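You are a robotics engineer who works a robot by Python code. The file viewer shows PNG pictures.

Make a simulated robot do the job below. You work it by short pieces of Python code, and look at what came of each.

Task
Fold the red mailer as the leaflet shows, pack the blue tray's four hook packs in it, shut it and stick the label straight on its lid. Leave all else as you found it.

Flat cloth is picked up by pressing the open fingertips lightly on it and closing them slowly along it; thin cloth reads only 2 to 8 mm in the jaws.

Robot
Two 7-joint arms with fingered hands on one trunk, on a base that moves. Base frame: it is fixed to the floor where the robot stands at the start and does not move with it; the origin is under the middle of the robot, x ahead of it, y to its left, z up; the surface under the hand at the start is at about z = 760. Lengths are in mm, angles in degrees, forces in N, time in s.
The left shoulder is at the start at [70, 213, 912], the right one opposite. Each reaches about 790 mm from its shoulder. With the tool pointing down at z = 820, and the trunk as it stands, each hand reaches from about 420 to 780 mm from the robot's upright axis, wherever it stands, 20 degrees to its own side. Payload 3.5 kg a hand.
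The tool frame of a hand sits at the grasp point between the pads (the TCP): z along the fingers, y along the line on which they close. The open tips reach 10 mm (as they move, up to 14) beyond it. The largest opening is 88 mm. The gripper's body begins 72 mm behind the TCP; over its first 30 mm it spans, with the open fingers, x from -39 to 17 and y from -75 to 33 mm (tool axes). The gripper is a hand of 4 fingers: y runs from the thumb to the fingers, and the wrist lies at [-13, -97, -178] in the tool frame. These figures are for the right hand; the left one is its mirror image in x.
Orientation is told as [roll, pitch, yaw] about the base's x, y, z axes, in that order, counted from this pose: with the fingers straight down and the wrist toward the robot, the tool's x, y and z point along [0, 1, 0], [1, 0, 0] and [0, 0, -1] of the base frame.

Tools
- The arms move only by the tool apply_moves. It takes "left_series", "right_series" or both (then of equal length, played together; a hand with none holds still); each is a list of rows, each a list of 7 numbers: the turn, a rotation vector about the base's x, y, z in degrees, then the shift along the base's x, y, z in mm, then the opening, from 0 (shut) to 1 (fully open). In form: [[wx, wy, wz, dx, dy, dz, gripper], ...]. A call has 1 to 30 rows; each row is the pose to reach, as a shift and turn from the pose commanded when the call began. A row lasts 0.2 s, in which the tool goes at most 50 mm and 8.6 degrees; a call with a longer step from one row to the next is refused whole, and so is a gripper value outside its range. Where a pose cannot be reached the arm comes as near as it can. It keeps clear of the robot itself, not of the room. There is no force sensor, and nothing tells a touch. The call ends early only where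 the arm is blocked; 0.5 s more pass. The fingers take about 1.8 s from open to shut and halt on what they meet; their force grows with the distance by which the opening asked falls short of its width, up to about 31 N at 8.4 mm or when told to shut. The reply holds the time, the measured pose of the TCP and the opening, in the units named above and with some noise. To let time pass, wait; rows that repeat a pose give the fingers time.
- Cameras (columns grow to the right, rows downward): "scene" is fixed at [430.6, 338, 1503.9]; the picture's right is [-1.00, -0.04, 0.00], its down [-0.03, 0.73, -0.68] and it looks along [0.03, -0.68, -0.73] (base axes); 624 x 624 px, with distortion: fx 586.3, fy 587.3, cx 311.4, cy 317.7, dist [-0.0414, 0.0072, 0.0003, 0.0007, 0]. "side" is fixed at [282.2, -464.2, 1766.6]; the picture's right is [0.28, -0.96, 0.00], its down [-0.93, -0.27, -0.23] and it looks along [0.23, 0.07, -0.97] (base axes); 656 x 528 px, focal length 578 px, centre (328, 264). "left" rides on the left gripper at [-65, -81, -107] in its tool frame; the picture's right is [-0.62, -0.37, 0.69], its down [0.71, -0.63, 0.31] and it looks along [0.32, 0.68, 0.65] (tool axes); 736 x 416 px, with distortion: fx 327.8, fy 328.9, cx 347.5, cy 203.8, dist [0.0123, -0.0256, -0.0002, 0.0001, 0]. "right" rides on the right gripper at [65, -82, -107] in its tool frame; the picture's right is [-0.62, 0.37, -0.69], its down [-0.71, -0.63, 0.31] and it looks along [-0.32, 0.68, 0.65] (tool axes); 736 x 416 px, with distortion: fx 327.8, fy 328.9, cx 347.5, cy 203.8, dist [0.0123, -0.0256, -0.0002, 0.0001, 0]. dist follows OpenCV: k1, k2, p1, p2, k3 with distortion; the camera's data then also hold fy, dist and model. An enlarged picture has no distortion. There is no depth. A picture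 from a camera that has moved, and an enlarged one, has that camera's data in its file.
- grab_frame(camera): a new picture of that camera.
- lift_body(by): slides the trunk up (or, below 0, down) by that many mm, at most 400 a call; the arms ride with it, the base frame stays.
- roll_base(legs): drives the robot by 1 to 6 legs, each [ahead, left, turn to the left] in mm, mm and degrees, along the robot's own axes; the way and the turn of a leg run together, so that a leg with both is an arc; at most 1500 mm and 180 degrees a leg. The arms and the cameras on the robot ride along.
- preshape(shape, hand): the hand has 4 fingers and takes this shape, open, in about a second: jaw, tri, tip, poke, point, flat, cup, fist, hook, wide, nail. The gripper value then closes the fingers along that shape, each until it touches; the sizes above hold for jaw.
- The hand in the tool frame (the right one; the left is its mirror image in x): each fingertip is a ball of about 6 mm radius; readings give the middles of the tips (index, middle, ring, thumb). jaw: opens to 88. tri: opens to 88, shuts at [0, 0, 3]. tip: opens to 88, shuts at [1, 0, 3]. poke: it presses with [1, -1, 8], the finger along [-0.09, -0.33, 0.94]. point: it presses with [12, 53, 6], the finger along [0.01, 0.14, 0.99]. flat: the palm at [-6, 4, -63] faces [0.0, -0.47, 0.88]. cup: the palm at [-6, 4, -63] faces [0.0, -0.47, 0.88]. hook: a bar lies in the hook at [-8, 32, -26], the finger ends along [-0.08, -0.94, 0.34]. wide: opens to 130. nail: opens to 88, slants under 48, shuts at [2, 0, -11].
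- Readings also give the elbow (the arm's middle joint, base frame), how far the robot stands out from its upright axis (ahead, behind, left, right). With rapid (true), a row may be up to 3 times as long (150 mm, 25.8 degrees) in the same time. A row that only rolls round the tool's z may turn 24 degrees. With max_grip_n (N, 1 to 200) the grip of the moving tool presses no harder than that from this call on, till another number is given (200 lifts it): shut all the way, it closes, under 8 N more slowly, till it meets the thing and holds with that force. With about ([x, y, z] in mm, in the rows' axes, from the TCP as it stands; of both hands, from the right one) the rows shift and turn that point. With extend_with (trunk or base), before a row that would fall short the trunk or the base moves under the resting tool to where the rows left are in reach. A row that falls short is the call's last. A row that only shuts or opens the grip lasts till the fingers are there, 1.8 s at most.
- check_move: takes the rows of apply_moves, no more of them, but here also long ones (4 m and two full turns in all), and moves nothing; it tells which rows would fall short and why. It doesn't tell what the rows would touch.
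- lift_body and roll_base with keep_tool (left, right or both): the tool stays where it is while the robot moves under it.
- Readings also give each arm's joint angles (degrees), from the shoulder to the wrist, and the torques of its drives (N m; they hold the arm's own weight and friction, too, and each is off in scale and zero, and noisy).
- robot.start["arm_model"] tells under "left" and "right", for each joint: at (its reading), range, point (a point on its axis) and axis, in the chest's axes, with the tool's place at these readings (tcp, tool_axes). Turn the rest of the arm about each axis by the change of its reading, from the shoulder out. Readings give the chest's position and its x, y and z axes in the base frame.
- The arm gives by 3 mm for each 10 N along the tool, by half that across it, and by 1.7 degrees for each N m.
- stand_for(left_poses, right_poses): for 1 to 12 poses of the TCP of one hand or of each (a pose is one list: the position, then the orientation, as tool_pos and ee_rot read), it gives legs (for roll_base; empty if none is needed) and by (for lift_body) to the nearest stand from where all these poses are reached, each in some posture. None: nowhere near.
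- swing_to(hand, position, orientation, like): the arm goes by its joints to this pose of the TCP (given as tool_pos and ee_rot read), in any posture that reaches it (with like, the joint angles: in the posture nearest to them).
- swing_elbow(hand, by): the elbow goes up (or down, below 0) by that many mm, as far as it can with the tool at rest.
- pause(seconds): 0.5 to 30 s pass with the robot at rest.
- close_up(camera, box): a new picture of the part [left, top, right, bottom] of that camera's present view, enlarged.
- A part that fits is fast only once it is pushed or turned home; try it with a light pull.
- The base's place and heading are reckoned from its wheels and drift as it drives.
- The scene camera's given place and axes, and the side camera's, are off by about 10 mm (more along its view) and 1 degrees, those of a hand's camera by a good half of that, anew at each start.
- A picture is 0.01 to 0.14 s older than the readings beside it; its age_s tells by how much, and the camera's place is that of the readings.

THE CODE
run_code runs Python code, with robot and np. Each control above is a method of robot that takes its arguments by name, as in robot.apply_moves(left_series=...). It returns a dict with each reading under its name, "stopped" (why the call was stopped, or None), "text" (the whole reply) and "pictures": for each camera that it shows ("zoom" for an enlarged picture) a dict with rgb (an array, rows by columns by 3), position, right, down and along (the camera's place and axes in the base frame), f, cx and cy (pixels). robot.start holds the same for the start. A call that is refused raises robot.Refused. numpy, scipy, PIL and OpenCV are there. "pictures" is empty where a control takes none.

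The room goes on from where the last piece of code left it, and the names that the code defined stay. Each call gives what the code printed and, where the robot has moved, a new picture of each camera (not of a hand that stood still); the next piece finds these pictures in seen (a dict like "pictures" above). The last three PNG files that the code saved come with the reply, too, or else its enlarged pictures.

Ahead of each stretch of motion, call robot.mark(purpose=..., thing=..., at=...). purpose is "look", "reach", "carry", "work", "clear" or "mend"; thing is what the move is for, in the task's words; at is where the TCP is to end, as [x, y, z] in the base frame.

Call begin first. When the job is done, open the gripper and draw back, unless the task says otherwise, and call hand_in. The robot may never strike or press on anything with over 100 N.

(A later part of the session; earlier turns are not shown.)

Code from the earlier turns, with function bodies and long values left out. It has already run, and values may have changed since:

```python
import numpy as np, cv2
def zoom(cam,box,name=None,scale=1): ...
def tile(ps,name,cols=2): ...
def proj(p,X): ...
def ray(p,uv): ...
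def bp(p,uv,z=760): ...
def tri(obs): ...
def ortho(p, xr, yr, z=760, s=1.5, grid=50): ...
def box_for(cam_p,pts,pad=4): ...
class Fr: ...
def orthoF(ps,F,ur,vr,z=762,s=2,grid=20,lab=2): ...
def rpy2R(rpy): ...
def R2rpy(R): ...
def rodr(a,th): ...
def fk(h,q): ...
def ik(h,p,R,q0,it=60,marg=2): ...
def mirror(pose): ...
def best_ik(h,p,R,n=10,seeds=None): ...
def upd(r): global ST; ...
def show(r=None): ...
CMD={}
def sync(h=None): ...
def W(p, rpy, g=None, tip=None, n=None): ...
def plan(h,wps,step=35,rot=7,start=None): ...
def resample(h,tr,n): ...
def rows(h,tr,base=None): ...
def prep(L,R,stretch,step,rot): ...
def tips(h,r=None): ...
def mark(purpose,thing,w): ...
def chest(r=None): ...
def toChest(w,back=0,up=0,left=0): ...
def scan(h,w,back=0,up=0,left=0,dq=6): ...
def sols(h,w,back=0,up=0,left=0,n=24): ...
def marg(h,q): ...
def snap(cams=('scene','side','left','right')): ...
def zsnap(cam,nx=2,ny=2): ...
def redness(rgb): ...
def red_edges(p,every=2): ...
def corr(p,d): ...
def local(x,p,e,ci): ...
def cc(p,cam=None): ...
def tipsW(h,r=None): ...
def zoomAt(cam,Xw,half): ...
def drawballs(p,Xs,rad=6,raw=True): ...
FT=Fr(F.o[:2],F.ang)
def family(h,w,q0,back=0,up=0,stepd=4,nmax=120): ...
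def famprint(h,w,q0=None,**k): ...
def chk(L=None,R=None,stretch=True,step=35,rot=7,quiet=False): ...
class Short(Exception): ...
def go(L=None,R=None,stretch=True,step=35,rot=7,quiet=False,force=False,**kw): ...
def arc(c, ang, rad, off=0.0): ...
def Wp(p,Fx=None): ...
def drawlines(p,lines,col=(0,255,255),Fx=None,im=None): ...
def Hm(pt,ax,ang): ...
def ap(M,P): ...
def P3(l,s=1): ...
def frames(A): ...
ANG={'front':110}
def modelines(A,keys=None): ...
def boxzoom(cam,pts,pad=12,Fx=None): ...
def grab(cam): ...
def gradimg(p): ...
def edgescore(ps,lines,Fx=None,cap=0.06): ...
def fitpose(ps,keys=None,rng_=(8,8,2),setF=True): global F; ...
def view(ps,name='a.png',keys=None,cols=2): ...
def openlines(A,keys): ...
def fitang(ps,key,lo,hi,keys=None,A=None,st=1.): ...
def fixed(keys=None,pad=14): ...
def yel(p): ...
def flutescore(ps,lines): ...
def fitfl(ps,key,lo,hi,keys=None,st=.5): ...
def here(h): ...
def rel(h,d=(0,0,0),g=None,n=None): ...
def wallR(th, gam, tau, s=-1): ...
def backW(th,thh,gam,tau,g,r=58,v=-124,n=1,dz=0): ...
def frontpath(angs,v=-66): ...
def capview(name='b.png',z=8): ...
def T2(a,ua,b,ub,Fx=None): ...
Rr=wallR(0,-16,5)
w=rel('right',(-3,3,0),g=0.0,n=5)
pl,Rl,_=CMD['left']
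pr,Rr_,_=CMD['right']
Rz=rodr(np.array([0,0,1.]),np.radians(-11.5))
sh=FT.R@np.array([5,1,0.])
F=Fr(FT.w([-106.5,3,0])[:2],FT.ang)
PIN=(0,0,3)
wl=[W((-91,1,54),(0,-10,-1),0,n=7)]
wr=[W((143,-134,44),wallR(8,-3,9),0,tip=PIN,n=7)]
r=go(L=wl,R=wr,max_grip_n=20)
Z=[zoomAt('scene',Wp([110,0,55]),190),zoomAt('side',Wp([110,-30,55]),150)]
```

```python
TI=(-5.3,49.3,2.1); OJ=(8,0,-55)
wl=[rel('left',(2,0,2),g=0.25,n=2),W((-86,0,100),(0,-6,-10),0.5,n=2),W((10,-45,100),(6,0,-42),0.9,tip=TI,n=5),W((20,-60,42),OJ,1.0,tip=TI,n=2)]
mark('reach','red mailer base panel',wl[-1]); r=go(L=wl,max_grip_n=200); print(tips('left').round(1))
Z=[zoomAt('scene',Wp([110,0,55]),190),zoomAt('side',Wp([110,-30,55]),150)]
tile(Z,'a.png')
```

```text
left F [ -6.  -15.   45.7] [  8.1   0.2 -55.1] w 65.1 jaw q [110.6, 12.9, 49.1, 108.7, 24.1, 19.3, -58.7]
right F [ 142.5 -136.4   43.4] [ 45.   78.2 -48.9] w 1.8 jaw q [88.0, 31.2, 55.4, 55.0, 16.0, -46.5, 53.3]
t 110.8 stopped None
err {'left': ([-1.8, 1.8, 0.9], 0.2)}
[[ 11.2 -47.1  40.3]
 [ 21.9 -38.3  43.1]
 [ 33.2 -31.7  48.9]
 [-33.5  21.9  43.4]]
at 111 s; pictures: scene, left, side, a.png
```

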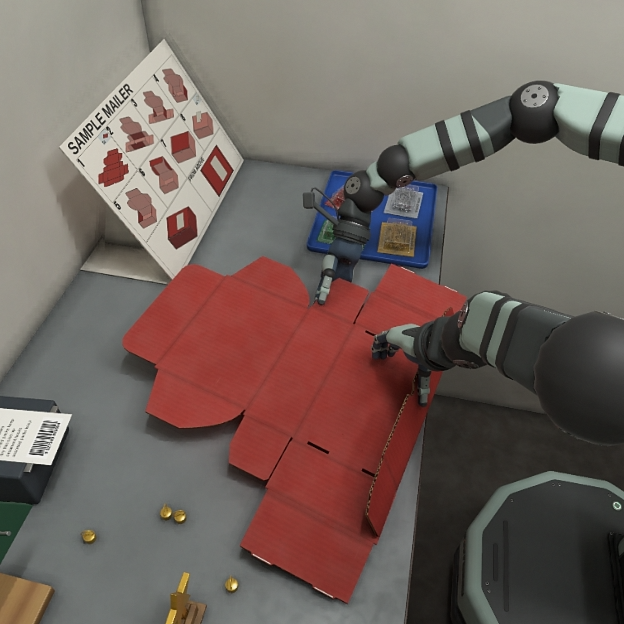

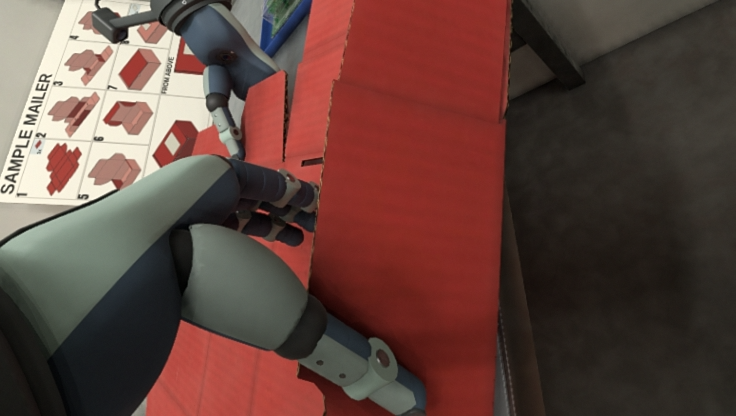

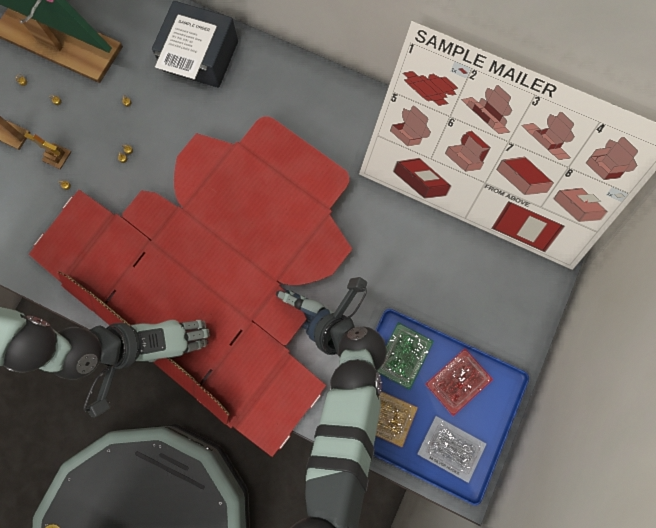

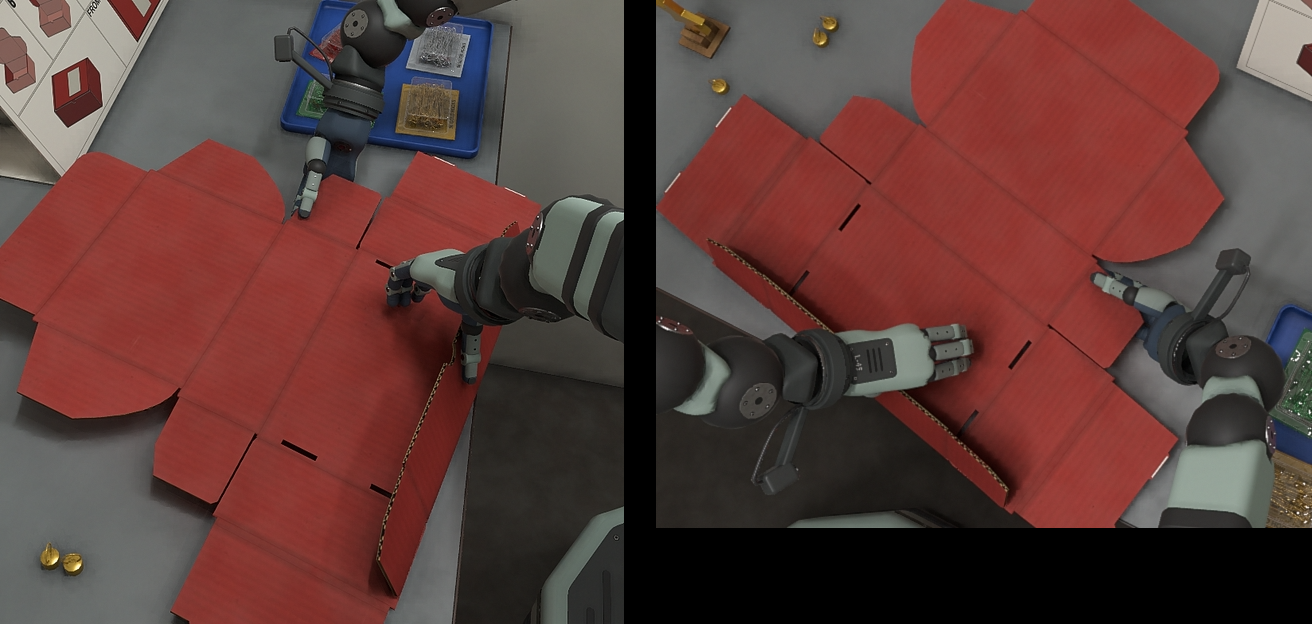

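```python
_frames=frames
def frames(A):
    M=_frames(A); B=Hm((0,0,0),(0,-1,0),A.get('pitch',0))@Hm((0,0,0),(1,0,0),A.get('roll',0)); B[2,3]+=A.get('dz',0)
    return {k:B@m for k,m in M.items()}
P=[T2(Z[0],a,Z[1],b,FT)[0] for a,b in [((255,435),(215,183)),((180,390),(264,125)),((358,247),(393,326)),((288,221),(438,258))]]
print(np.array(P))
def fitall(ps,free,rng_,keys=None,seed=1,n=400):
    global F
    # free: names among u,v,yaw and ANG keys
    def make(d):
        D=dict(zip(free,d)); A=dict(ANG)
        for k in free:
            if k not in('u','v','yaw'): A[k]=A.get(k,0)+D[k]
        return A,Fr(F.w([D.get('u',0),D.get('v',0),0])[:2],F.ang+D.get('yaw',0))
    def f(d):
        A,Fx=make(d); return edgescore(ps,modelines(A,keys),Fx)
    rs=np.random.default_rng(seed); best=np.zeros(len(free)); bs=f(best); r_=np.array(rng_,float)
    for sc in (1,0.5,0.25,0.12,0.06):
        for _ in range(n//2):
            m=rs.random(len(free))<0.5; d=best+rs.uniform(-1,1,len(free))*r_*sc*m; s=f(d)
            if s>bs: bs,best=s,d
    A,F=make(best); ANG.update(A); print({k:round(ANG[k],1) for k in free if k in ANG},'score',round(bs),'table frame',FT.l(F.o)[:2].round(1),round(F.ang-FT.ang,2))
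a=(P[0]+P[2])/2; d=P[0]-P[2]; yaw=np.degrees(np.arctan2(-d[0],d[1])); print(yaw,a,np.degrees(np.arcsin(d[2]/232)))
Fx=Fr(FT.w(a)[:2],FT.ang+yaw); F=Fr(Fx.w([-79,0,0])[:2],Fx.ang)
ANG.update(pitch=12,roll=float(np.degrees(np.arcsin(d[2]/232))),dz=float(a[2]-17),front=125,back=-3,lid=-2)
fitall(Z,['u','v','yaw','pitch','roll','dz'],[4,4,2,4,2,5],['base','sideL','sideR','rollL','rollR'])
fitang(Z,'back',-25,15,['back','beL','beR','lid','wingL','wingR']); fitfl(Z,'front',95,150); view(Z); print(tips('left').round(1),tips('right').round(1))
```

```text
[[  29.9  122.9   25.3]
 [ 101.9  102.5   40.4]
 [ -21.7 -105.6   34.2]
 [  54.1 -116.3   43.8]]
-12.725125303802015 [ 4.1   8.65 29.75] -2.198524112522196
{'pitch': np.float64(9.0), 'roll': np.float64(-0.9), 'dz': np.float64(17.4)} score 964 table frame [-72.6  27.7] -12.23
back -2.0 peaks [(-2.0, 757), (12.0, 330)] median 381
front 120.5 flute peaks [(120.5, 50), (145.0, 29), (129.5, 27)] median 28
[[ -7.  -75.   40.3]
 [  1.6 -64.1  43.1]
 [ 11.2 -55.2  48.9]
 [-65.3 -17.   43.4]] [[ 145.2 -132.4   39.2]
 [ 131.6 -133.1   37.3]
 [ 117.6 -136.4   34.3]
 [ 139.6 -132.4   48. ]]
at 111 s; pictures: a.png
```

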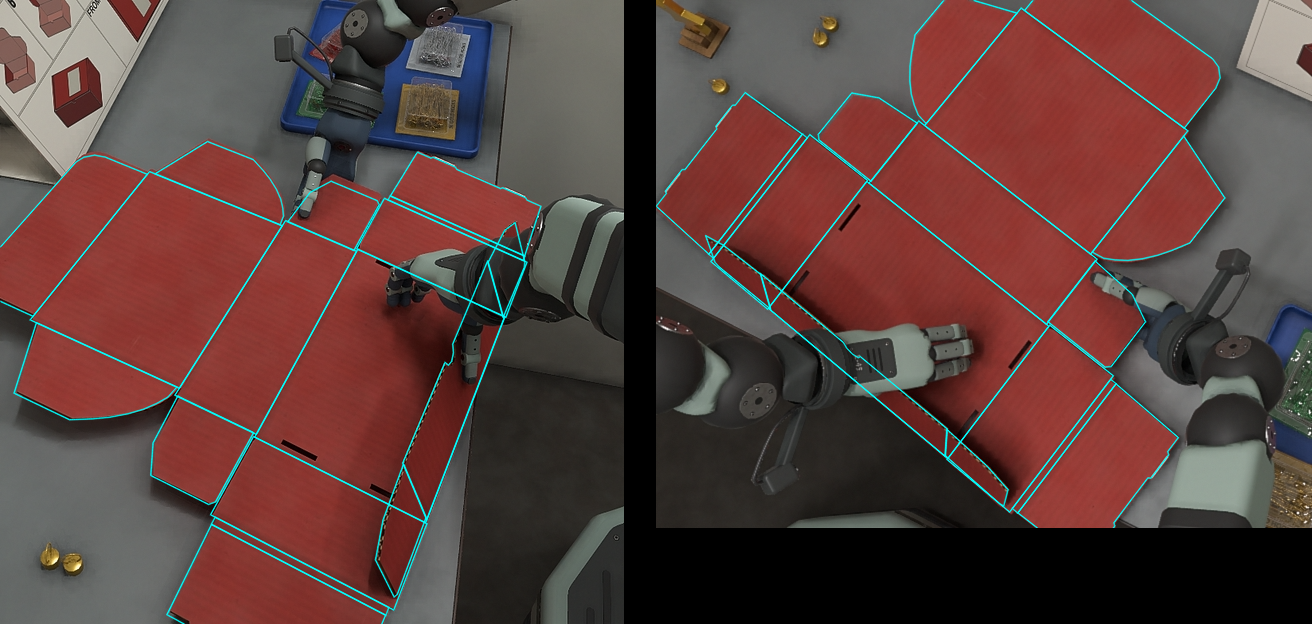

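```python
print(here('left'),here('right'))
wl=[rel('left',(-22,0,22),n=2),rel('left',(-30,0,68),n=2),W((14,-58,108),OJ,1.0,tip=TI,n=3),W((20,-60,45),OJ,1.0,tip=TI,n=3)]
mark('mend','red mailer base panel',wl[-1]); r=go(L=wl); print(tips('left').round(1))
Z=[zoomAt('scene',Wp([110,0,55]),190),zoomAt('side',Wp([110,-30,55]),150)]
fitall(Z,['u','v','yaw','pitch','roll','dz'],[8,8,3,3,3,5],['base','sideL','sideR','rollL','rollR']); fitfl(Z,'front',75,125); view(Z)
```

```text
(array([-28.49437463, -48.57854774,  44.81718038]), array([  8.        ,   0.        , -42.76729326])) (array([ 140.63195094, -134.88921336,   44.44315392]), array([ 43.25476854,  78.29797876, -38.14211131]))
left F [ -6.6 -16.5  49.2] [  7.8   0.1 -54.8] w 85.0 jaw q [109.5, 19.1, 47.5, 101.6, 17.3, 4.5, -78.0]
right F [ 140.4 -133.9   43.8] [ 44.2  78.3 -37.2] w 1.1 jaw q [88.2, 31.3, 55.4, 55.2, 16.2, -46.7, 53.4]
t 114.2 stopped None
err {'left': ([-2.4, 0.3, 1.4], 0.3)}
[[ 17.6 -58.2  45.2]
 [ 29.5 -52.2  47.1]
 [ 40.8 -44.4  52. ]
 [-35.3  23.6  48.1]]
{'pitch': np.float64(1.4), 'roll': np.float64(3.9), 'dz': np.float64(20.0)} score 562 table frame [-84.7  26.4] -6.78
front 92.5 flute peaks [(92.5, 53), (83.0, 35), (82.0, 35)] median 33
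at 114 s; pictures: scene, left, side, a.png
```

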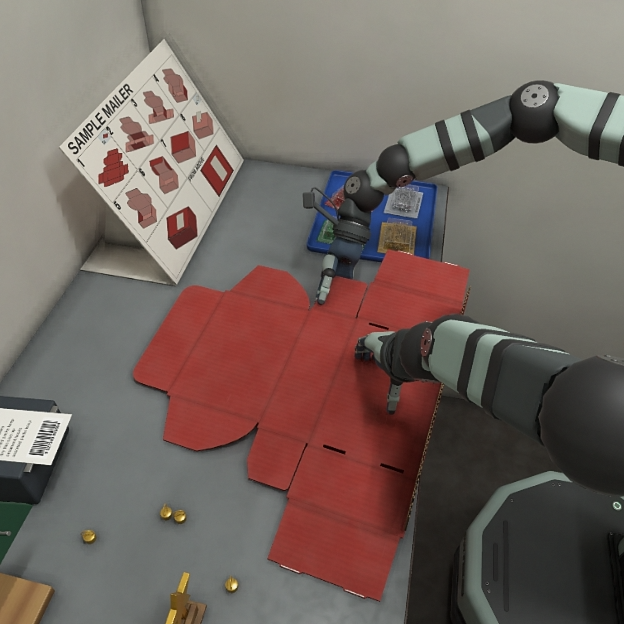

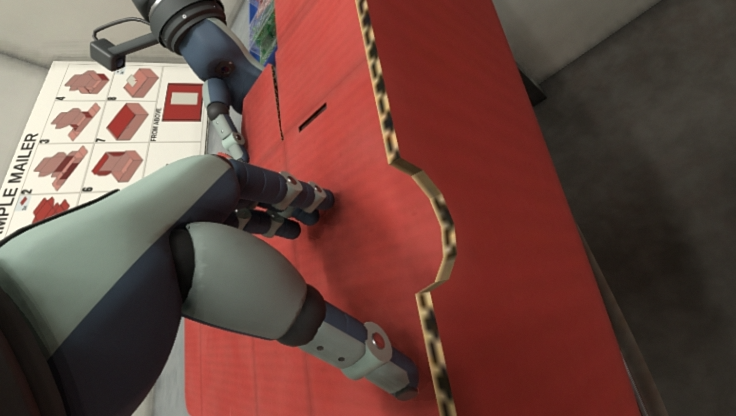

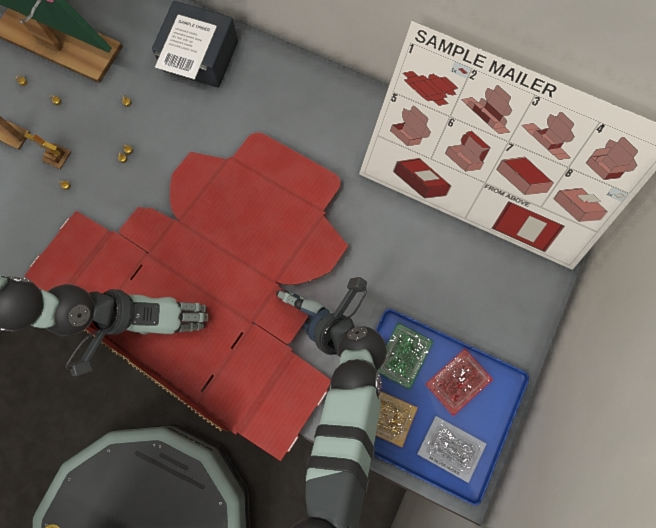

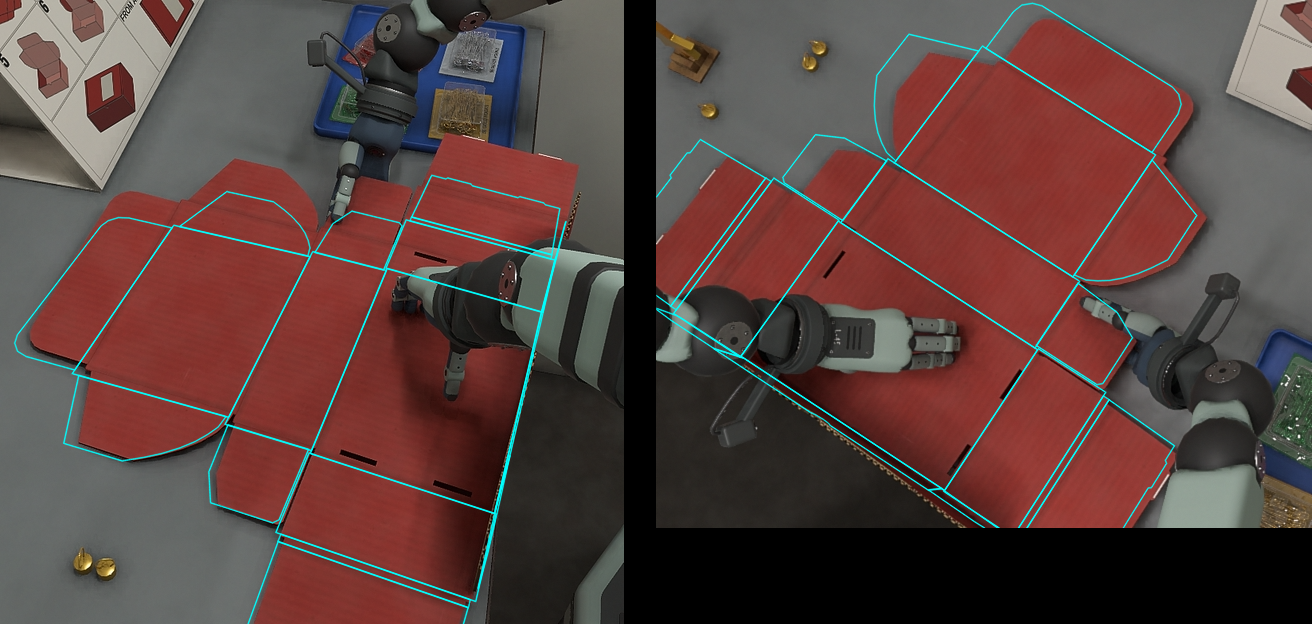

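```python
F=Fr(FT.w([-87,17,0])[:2],FT.ang-7); ANG.update(pitch=6,roll=-4.5,dz=22,back=-3)
fitall(Z,['u','v','yaw','pitch','roll','dz'],[6,6,2,3,2,5],['base','sideL','sideR','rollL','rollR','back','beL','lid','wingL','wingR'],n=800); fitfl(Z,'front',75,125); view(Z); print(tips('left').round(1),tips('right').round(1))
```

```text
{'pitch': np.float64(1.1), 'roll': np.float64(-6.8), 'dz': np.float64(24.9)} score 1640 table frame [-86.8  16. ] -7.73
front 92.0 flute peaks [(92.0, 67), (82.5, 35), (76.5, 32)] median 31
[[ 25.5 -45.9  45.2]
 [ 37.8 -40.9  47.1]
 [ 49.6 -34.   52. ]
 [-20.8  39.7  48.1]] [[ 147.2 -129.4   39. ]
 [ 133.6 -129.    39.5]
 [ 119.5 -132.7   38.9]
 [ 141.8 -129.    49.1]]
at 114 s; pictures: a.png
```

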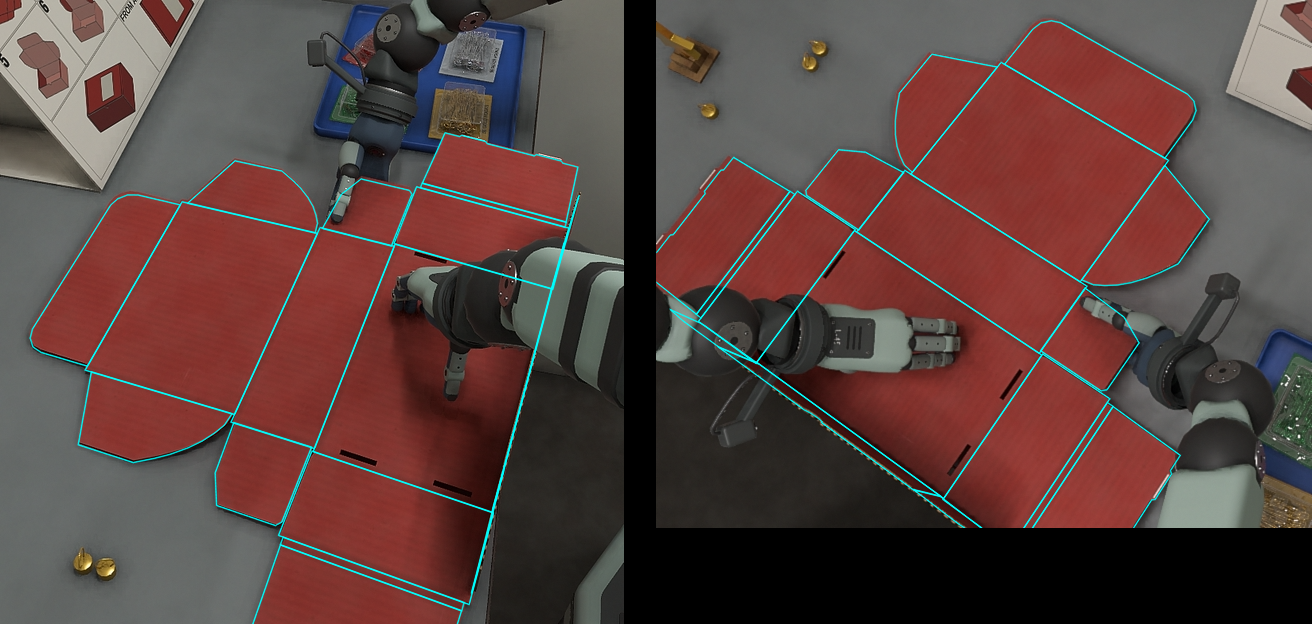

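```python
def backP(th,thh,gam,tau,r=64.5,v=-129,n=1,g=0):
    t=np.radians(th); return W((79.5+r*np.cos(t),v,0.9+r*np.sin(t)),wallR(thh,gam,tau),g,tip=PIN,n=n)
wl=[W((22,-56,36),(6,0,-55),1.0,tip=TI,n=1),W((20,-58,0.5),(6,0,-55),1.0,tip=TI,n=5)]
wr=[rel('right',n=1),backP(41,37,10,3,n=5)]
full=[backP(*a) for a in [(52,49,14,0),(66,63,20,-3),(80,77,25,-5),(92,87,29,-5),(103,95,32,-5),(114,103,33,-5)]]
chk(R=wr+full)
mark('work','red mailer back wall',wr[-1]); r=go(L=wl,R=wr,max_grip_n=15); print(tips('left').round(1),r['left_joint torques'],tips('right').round(1))
ANG.update(pitch=0,roll=0,dz=0,back=40,lid=-3)
Z=[zoomAt('scene',Wp([110,0,55]),190),zoomAt('side',Wp([110,-30,55]),150)]
BASE=['base','sideL','sideR','rollL','rollR']
fitall(Z,['u','v','yaw'],[8,8,3],BASE); fitang(Z,'back',20,55,['back','beL','lid','wingL','wingR']); view(Z)
```

```text
17 rows: every row is in reach
left F [ -5.6 -15.3  10.7] [  6.4  -1.4 -54.6] w 83.5 jaw q [103.5, 17.2, 46.5, 101.2, 14.3, 12.0, -75.2]
right F [ 127.8 -131.5   39.2] [76.  52.3 -5.4] w 3.2 jaw q [86.3, 40.5, 54.2, 71.0, -0.9, -27.0, 33.1]
t 115.9 stopped None
err {'left': ([-1.5, -0.6, 7.6], 1.5), 'right': ([-0.7, 0.4, -4.5], 0.5)}
[[ 18.2 -56.7   8.5]
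 [ 31.  -49.1  11. ]
 [ 41.8 -43.   14.3]
 [-34.4  24.7   8.3]] [9.12, -1.91, 1.53, 0.87, 0.24, -0.66, -0.03] [[ 136.2 -129.1   37.8]
 [ 125.5 -130.2   32.4]
 [ 110.7 -135.4   24.3]
 [ 124.6 -131.    43.1]]
{} score 818 table frame [-92.1  15.1] -6.65
back 33.0 peaks [(33.0, 617), (21.0, 241), (48.0, 169)] median 238
at 116 s; pictures: scene, right, left, side, a.png
```

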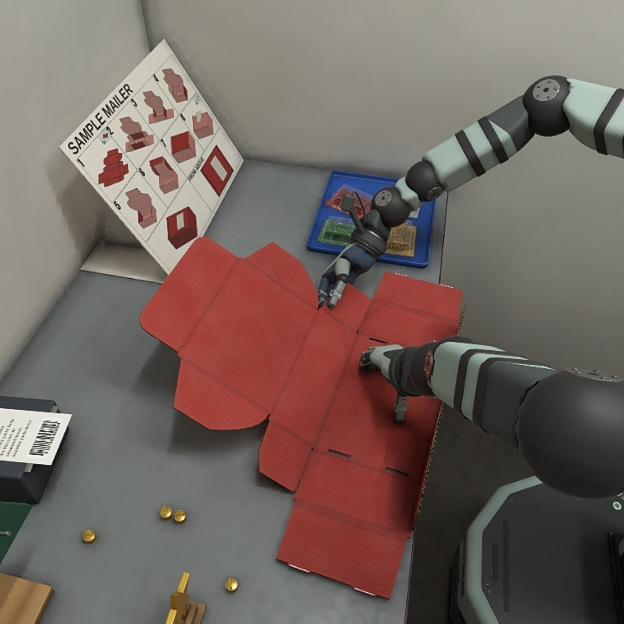

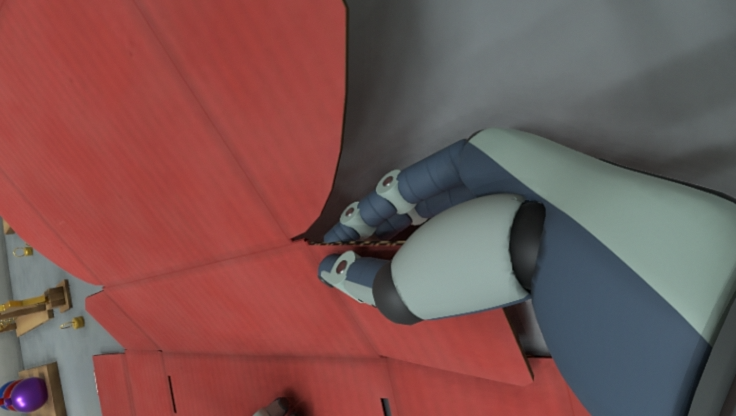

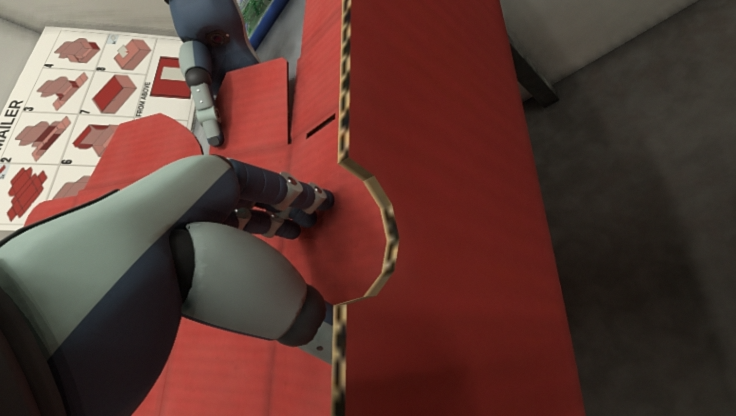

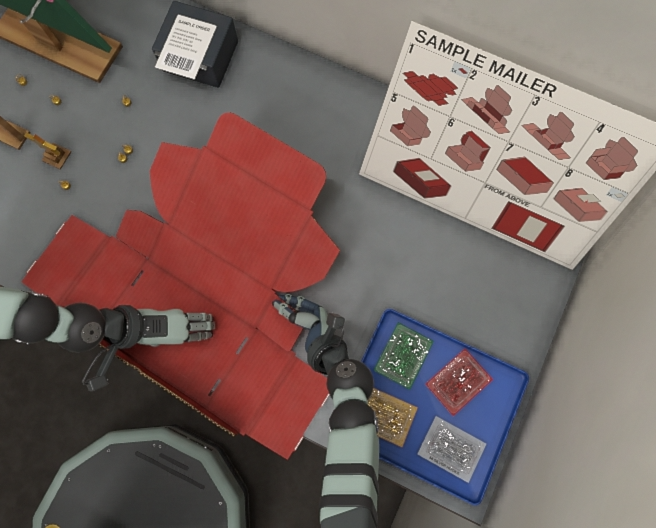

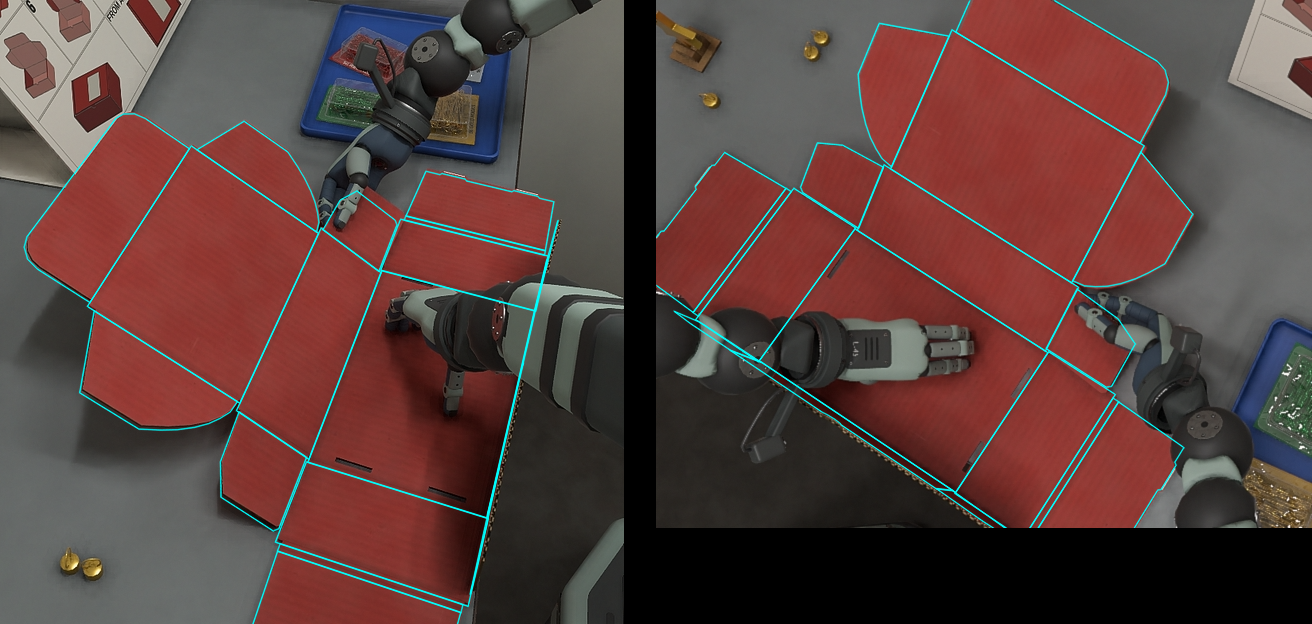

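```python
print(here('right'))
wr=[backP(*a,r=63.5,v=-132) for a in [(52,47,14,0),(66,61,20,-3),(80,75,25,-5),(92,86,29,-6),(104,95,32,-6)]]
mark('work','red mailer back wall',wr[-1]); r=go(R=wr); print(tips('left').round(1),r['left_joint torques'],tips('right').round(1))
ANG.update(back=98,lid=0)
Z=[zoomAt('scene',Wp([40,0,100]),190),zoomAt('side',Wp([40,-30,55]),150)]
fitall(Z,['u','v','yaw'],[8,8,3],BASE,n=250); fitang(Z,'back',80,115,['lid','wingL','wingR','tuck']); fitfl(Z,'front',75,110); view(Z)
```

```text
(array([ 131.19559003, -132.81581473,   43.65428202]), array([76.14676839, 52.3795375 , -5.92150436]))
left F [ -1.8 -13.8  10.5] [  6.1  -0.9 -56. ] w 85.6 jaw q [102.6, 17.6, 47.7, 100.8, 15.5, 11.5, -76.1]
right F [  64.8 -133.5   69.3] [58.4 -2.8  4.8] w 1.9 jaw q [93.8, 52.3, 42.4, 100.0, -21.5, 0.8, -27.4]
t 118.4 stopped None
err {'right': ([0.4, 1.0, 5.2], 1.2)}
[[ 22.8 -57.7   8.7]
 [ 34.5 -52.2  10.4]
 [ 45.  -42.7  13.5]
 [-29.6  26.8   8.6]] [11.08, -1.02, 1.89, -0.38, 0.33, -0.08, 0.02] [[  71.9 -127.7   72.8]
 [  70.2 -133.9   61.1]
 [  68.3 -145.2   49.8]
 [  58.5 -133.1   69.5]]
{} score 928 table frame [-94.6  13.8] -7.65
back 93.0 peaks [(93.0, 589), (100.0, 316), (89.0, 310)] median 166
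front 91.0 flute peaks [(91.0, 62), (104.0, 27), (108.0, 26)] median 30
at 118 s; pictures: scene, right, side, a.png
```

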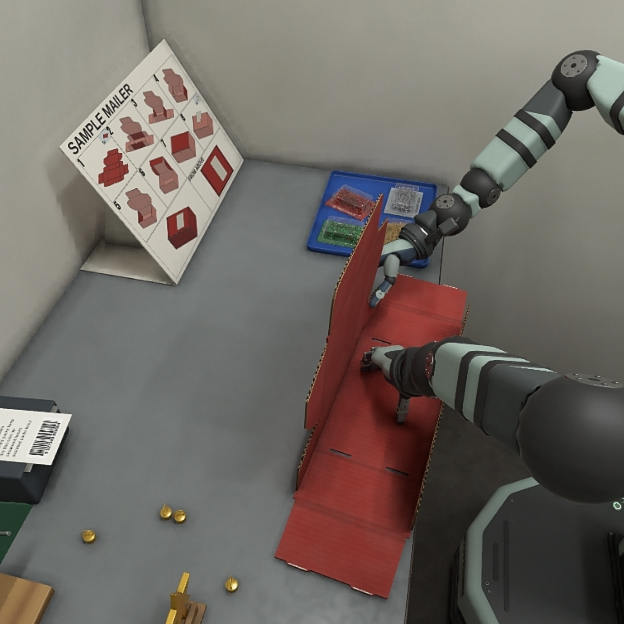

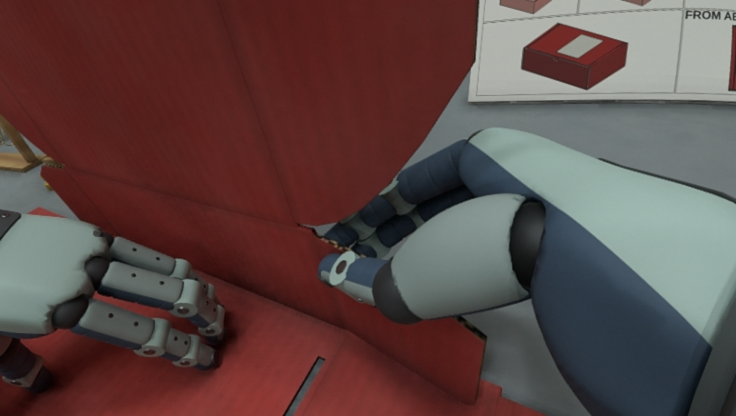

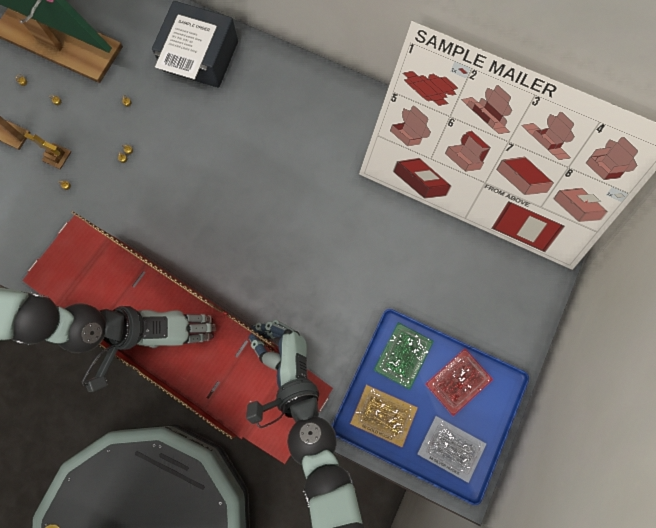

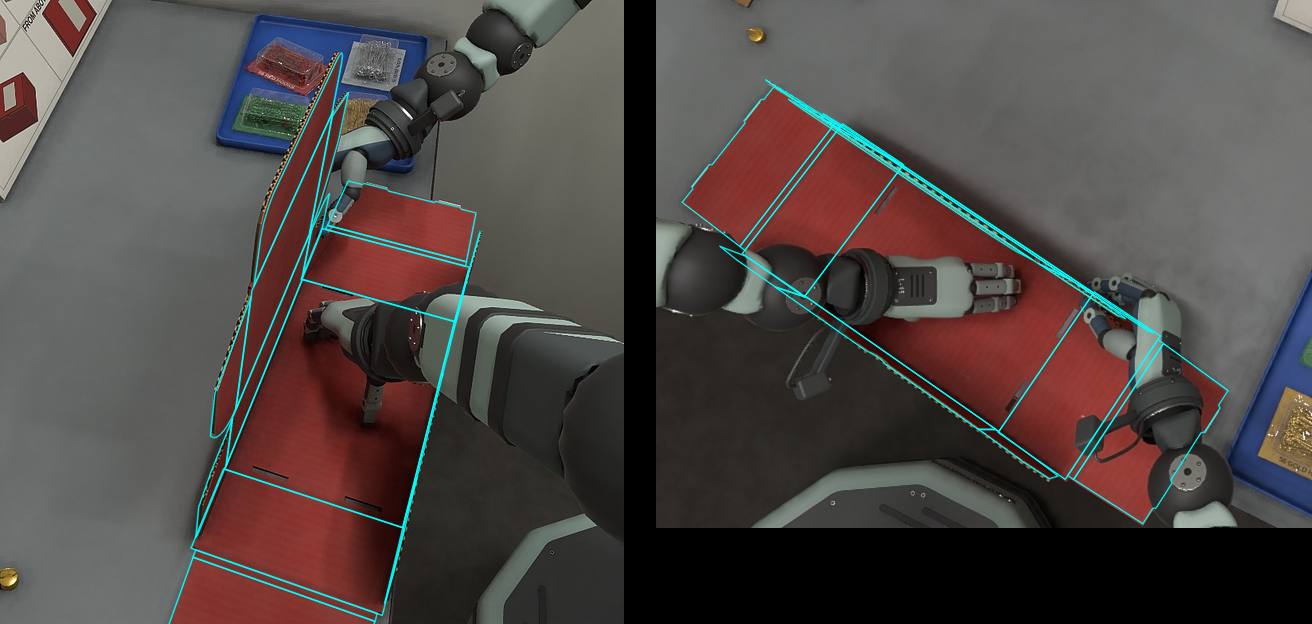

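```python
print(here('right'))
wr=[backP(*a,r=66,v=-134) for a in [(110,100,33,-4),(114,103,33,-2),(118,105,33,0)]]
mark('work','red mailer back wall',wr[-1]); r=go(R=wr); print(tips('left').round(1),r['left_joint torques'],tips('right').round(1))
ANG.update(back=110,lid=0)
Z=[zoomAt('scene',Wp([40,0,100]),190),zoomAt('side',Wp([40,-30,55]),150)]
fitall(Z,['u','v','yaw'],[5,5,2],BASE,n=200); fitang(Z,'back',90,125,['lid','wingL','wingR','tuck']); view(Z)
```

```text
(array([  68.95780673, -131.78192605,   64.11614195]), array([57.69770165, -1.80496834,  6.0884807 ]))
left F [  0.5 -13.8  10.5] [  6.   -1.1 -55.3] w 80.2 jaw q [102.5, 17.7, 47.7, 100.8, 15.2, 11.4, -76.3]
right F [  50.4 -133.8   66.5] [ 57.7 -15.7  -0.4] w 2.1 jaw q [86.2, 54.5, 41.5, 107.5, -38.7, 13.5, -46.1]
t 119.5 stopped None
err {'right': ([2.3, 2.7, 5.7], 1.0)}
[[ 25.6 -57.4   8.9]
 [ 36.8 -52.    9.2]
 [ 47.6 -42.   13.6]
 [-29.4  27.2   8. ]] [10.85, 0.18, 0.81, -1.38, 0.88, 0.29, 0.03] [[  57.5 -128.3   71.7]
 [  56.4 -137.4   58. ]
 [  58.  -145.9   48.3]
 [  46.2 -133.2   66.9]]
{} score 943 table frame [-100.1   13.9] -10.14
back 100.0 peaks [(100.0, 575), (91.0, 499), (104.0, 282)] median 188
at 121 s; pictures: scene, right, left, side, a.png
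```

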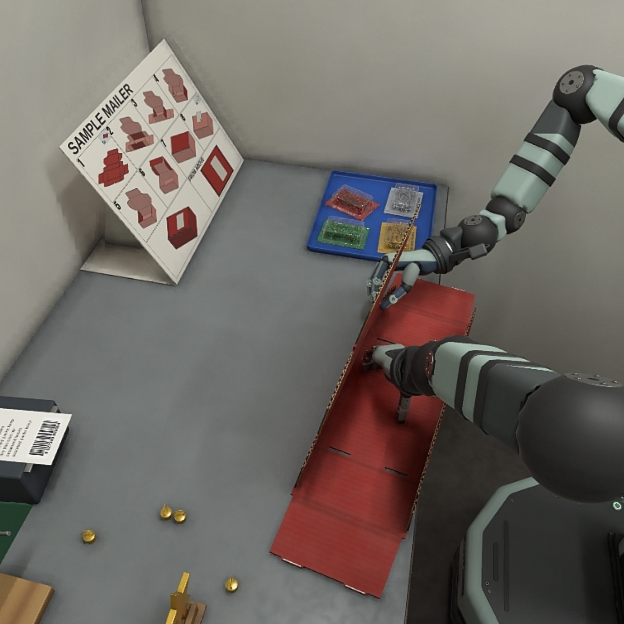

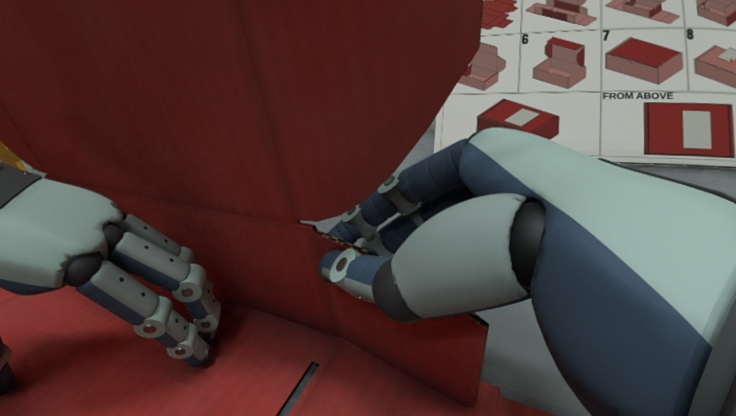

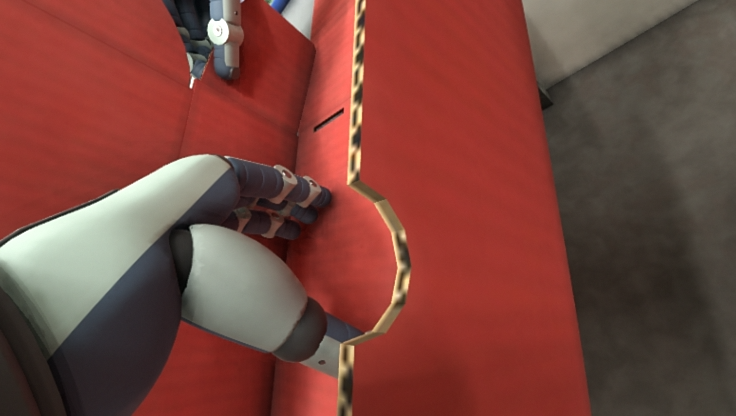

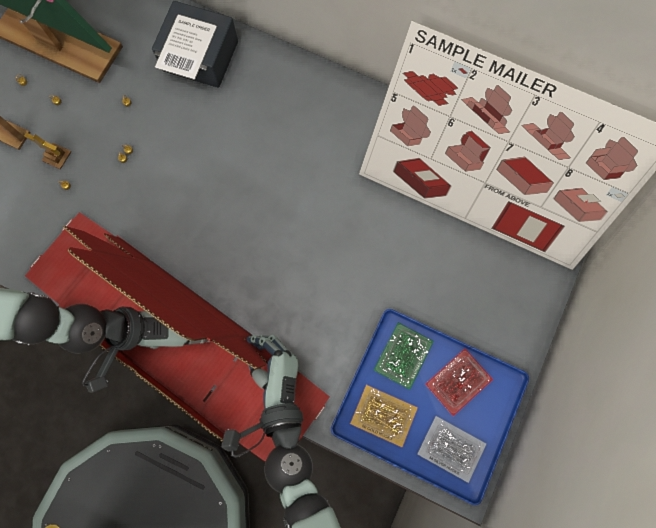

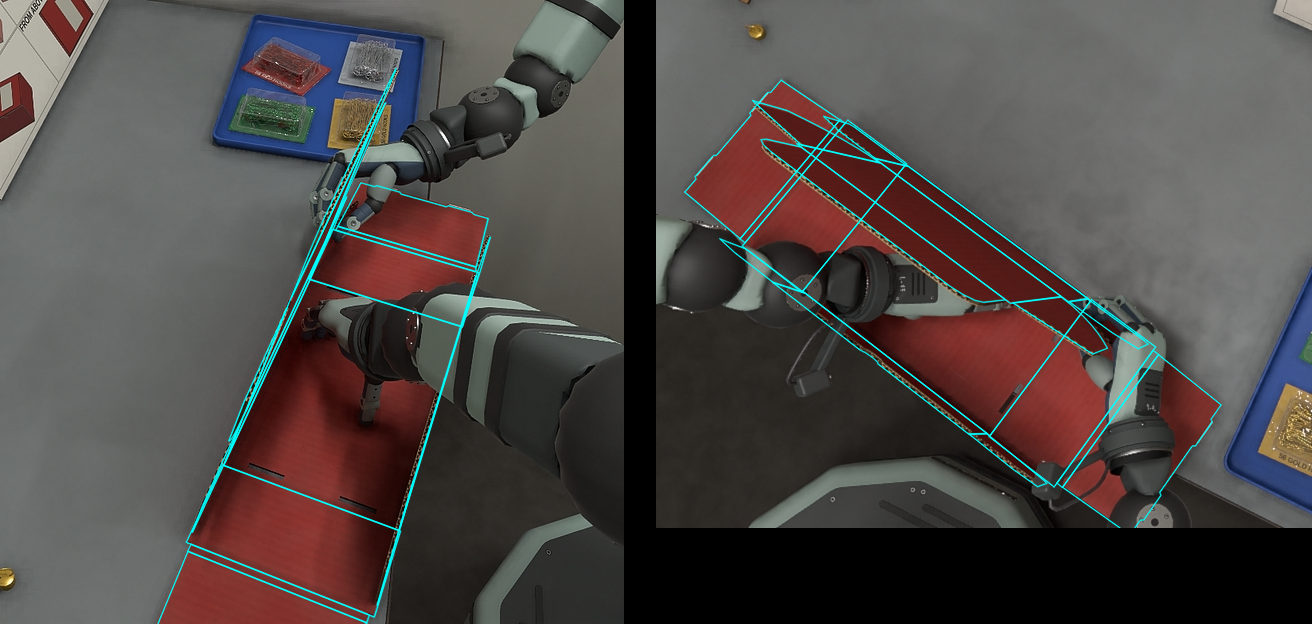

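```python
print(here('right'),here('left'),tips('left').round(1))
p,R,_=CMD['left']; tipw=p+R@np.array(TI); Rn=rodr(R[:,1],np.radians(6))@R
wl=[dict(p=tipw-Rn@np.array(TI)+[0,0,-1.5],R=Rn,g=1,n=5,tip=np.array(TI))]
print(R2rpy(F.R.T@Rn))
wr=[backP(108,100,33,-14,r=68,v=-133,n=2),backP(110,101,33,-24,r=68,v=-133,n=2),backP(116,105,33,-25,r=67,v=-133,n=2)]
mark('work','red mailer back wall',wr[-1]); r=go(L=wl,R=wr); print(tips('left').round(1),r['left_joint torques'],tips('right').round(1))
ANG.update(back=108,lid=0)
Z=[zoomAt('scene',Wp([40,0,100]),190),zoomAt('side',Wp([40,-30,55]),150)]
fitall(Z,['u','v','yaw'],[5,5,2],BASE,n=200); fitang(Z,'back',95,125,['lid','wingL','wingR','tuck']); view(Z)
```

```text
(array([  59.38217284, -133.3860621 ,   60.75278386]), array([ 57.        , -15.        ,   2.48434024])) (array([  9.23353757, -10.41658414,   3.14249684]), array([  6.        ,   0.        , -52.59340814])) [[ 33.5 -55.3   8.9]
 [ 44.4 -49.4   9.2]
 [ 54.8 -39.   13.6]
 [-25.2  26.8   8. ]]
[ 12.           0.         -52.59340814]
left F [  6.5 -13.1   9.9] [ 12.   -0.7 -52.2] w 75.2 jaw q [103.6, 15.5, 47.0, 103.5, 16.9, 19.1, -76.0]
right F [  53.4 -132.6   69. ] [54.4 -1.9 20.6] w 2.8 jaw q [98.9, 52.0, 38.1, 99.1, -18.1, -11.0, -31.6]
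t 123.0 stopped None
err {'left': ([-2.5, -2.5, 7.7], 0.8), 'right': ([2.5, 2.7, 6.1], 1.2)}
[[ 34.1 -55.1   7.5]
 [ 43.3 -44.4   8.7]
 [ 54.8 -39.   15.1]
 [-21.9  24.6   8.8]] [10.35, 0.05, 0.11, -0.74, 0.94, 0.0, -0.01] [[  56.7 -127.1   72.1]
 [  59.5 -132.7   60.4]
 [  60.9 -143.6   49.8]
 [  46.4 -133.4   67.7]]
{} score 905 table frame [-102.5   16.2] -12.94
back 104.0 peaks [(104.0, 477), (111.0, 215), (96.0, 199)] median 159
at 124 s; pictures: scene, right, left, side, a.png
```

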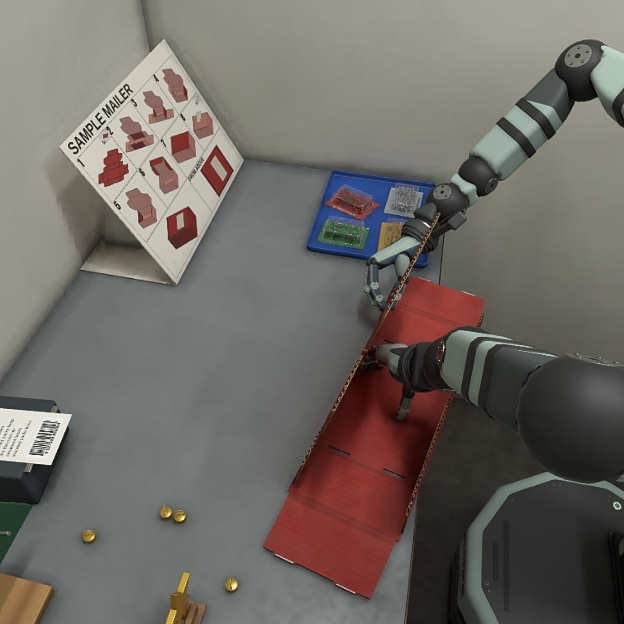

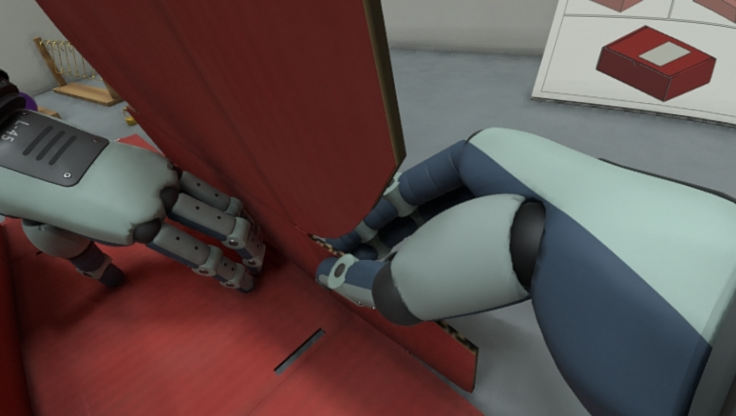

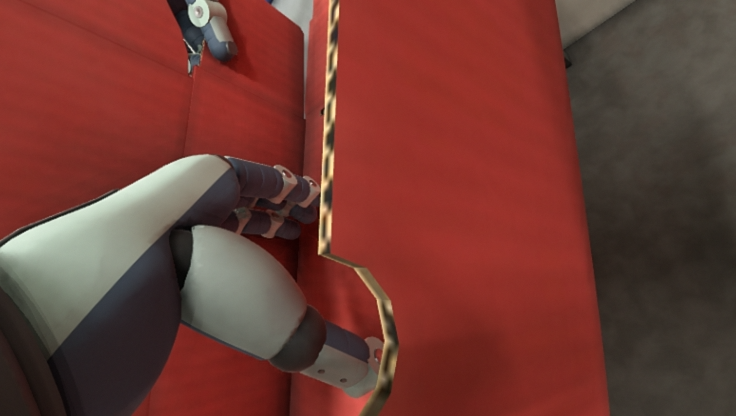

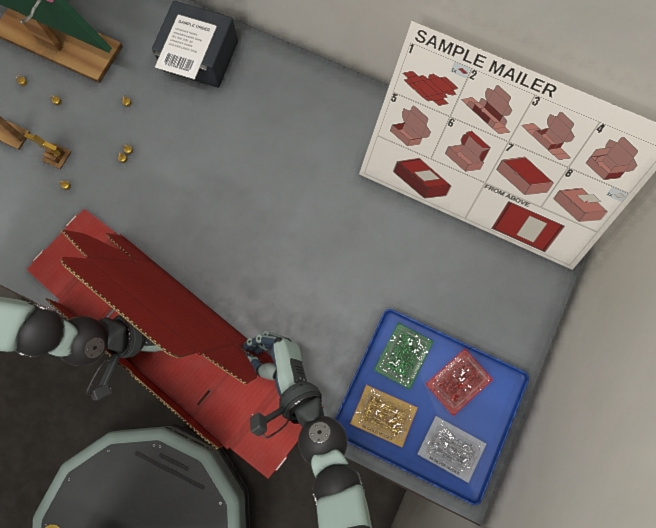

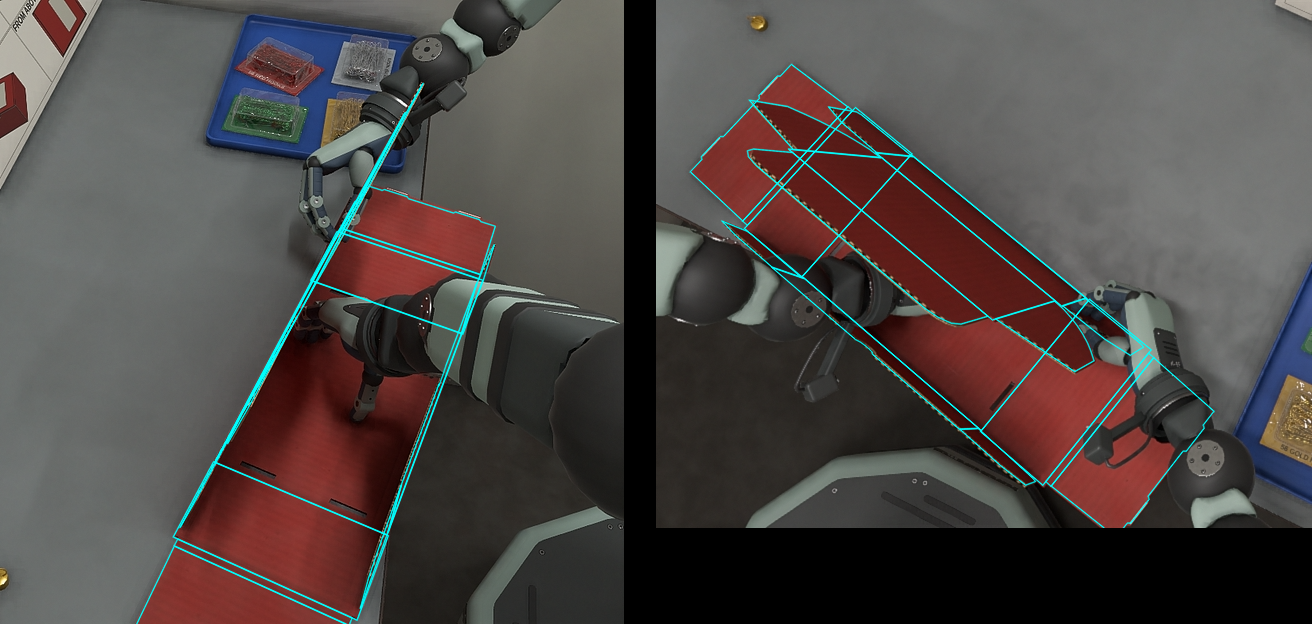

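```python
r=upd(robot.pause(seconds=6))
wr=[W((70,-134,71),wallR(95,33,-12),0.45,tip=PIN,n=5)]
mark('clear','red mailer back wall',wr[-1]); r=go(R=wr,max_grip_n=200); print(tips('left').round(1),tips('right').round(1))
Z=[zoomAt('scene',Wp([40,0,100]),190),zoomAt('side',Wp([40,-30,55]),150)]
fitall(Z,['u','v','yaw'],[5,5,2],BASE,n=200); fitfl(Z,'back',70,105,['lid','wingL','wingR','tuck']); view(Z)
```

```text
left F [ 12.7 -15.9  10.5] [ 12.   -1.1 -49.6] w 76.0 jaw q [103.5, 15.6, 46.9, 103.2, 16.3, 18.8, -76.4]
right F [  69.7 -133.3   70.1] [57.2  1.4 10.1] w 40.6 jaw q [98.8, 54.8, 39.0, 106.0, -17.3, 3.3, -25.4]
t 134.7 stopped None
err {'right': ([-0.8, 3.1, -2.5], 0.5)}
[[ 38.9 -52.8   7.5]
 [ 52.9 -47.5   8.8]
 [ 62.1 -39.6  16. ]
 [-18.4  19.7   9.2]] [[  95.5 -123.8   72.1]
 [  94.7 -131.1   60.2]
 [  97.1 -142.3   50.2]
 [  43.6 -136.3   70.2]]
{} score 901 table frame [-103.7   16.6] -13.07
back 80.5 flute peaks [(80.5, 143), (94.5, 109), (93.5, 108)] median 92
at 136 s; pictures: scene, right, side, a.png
```

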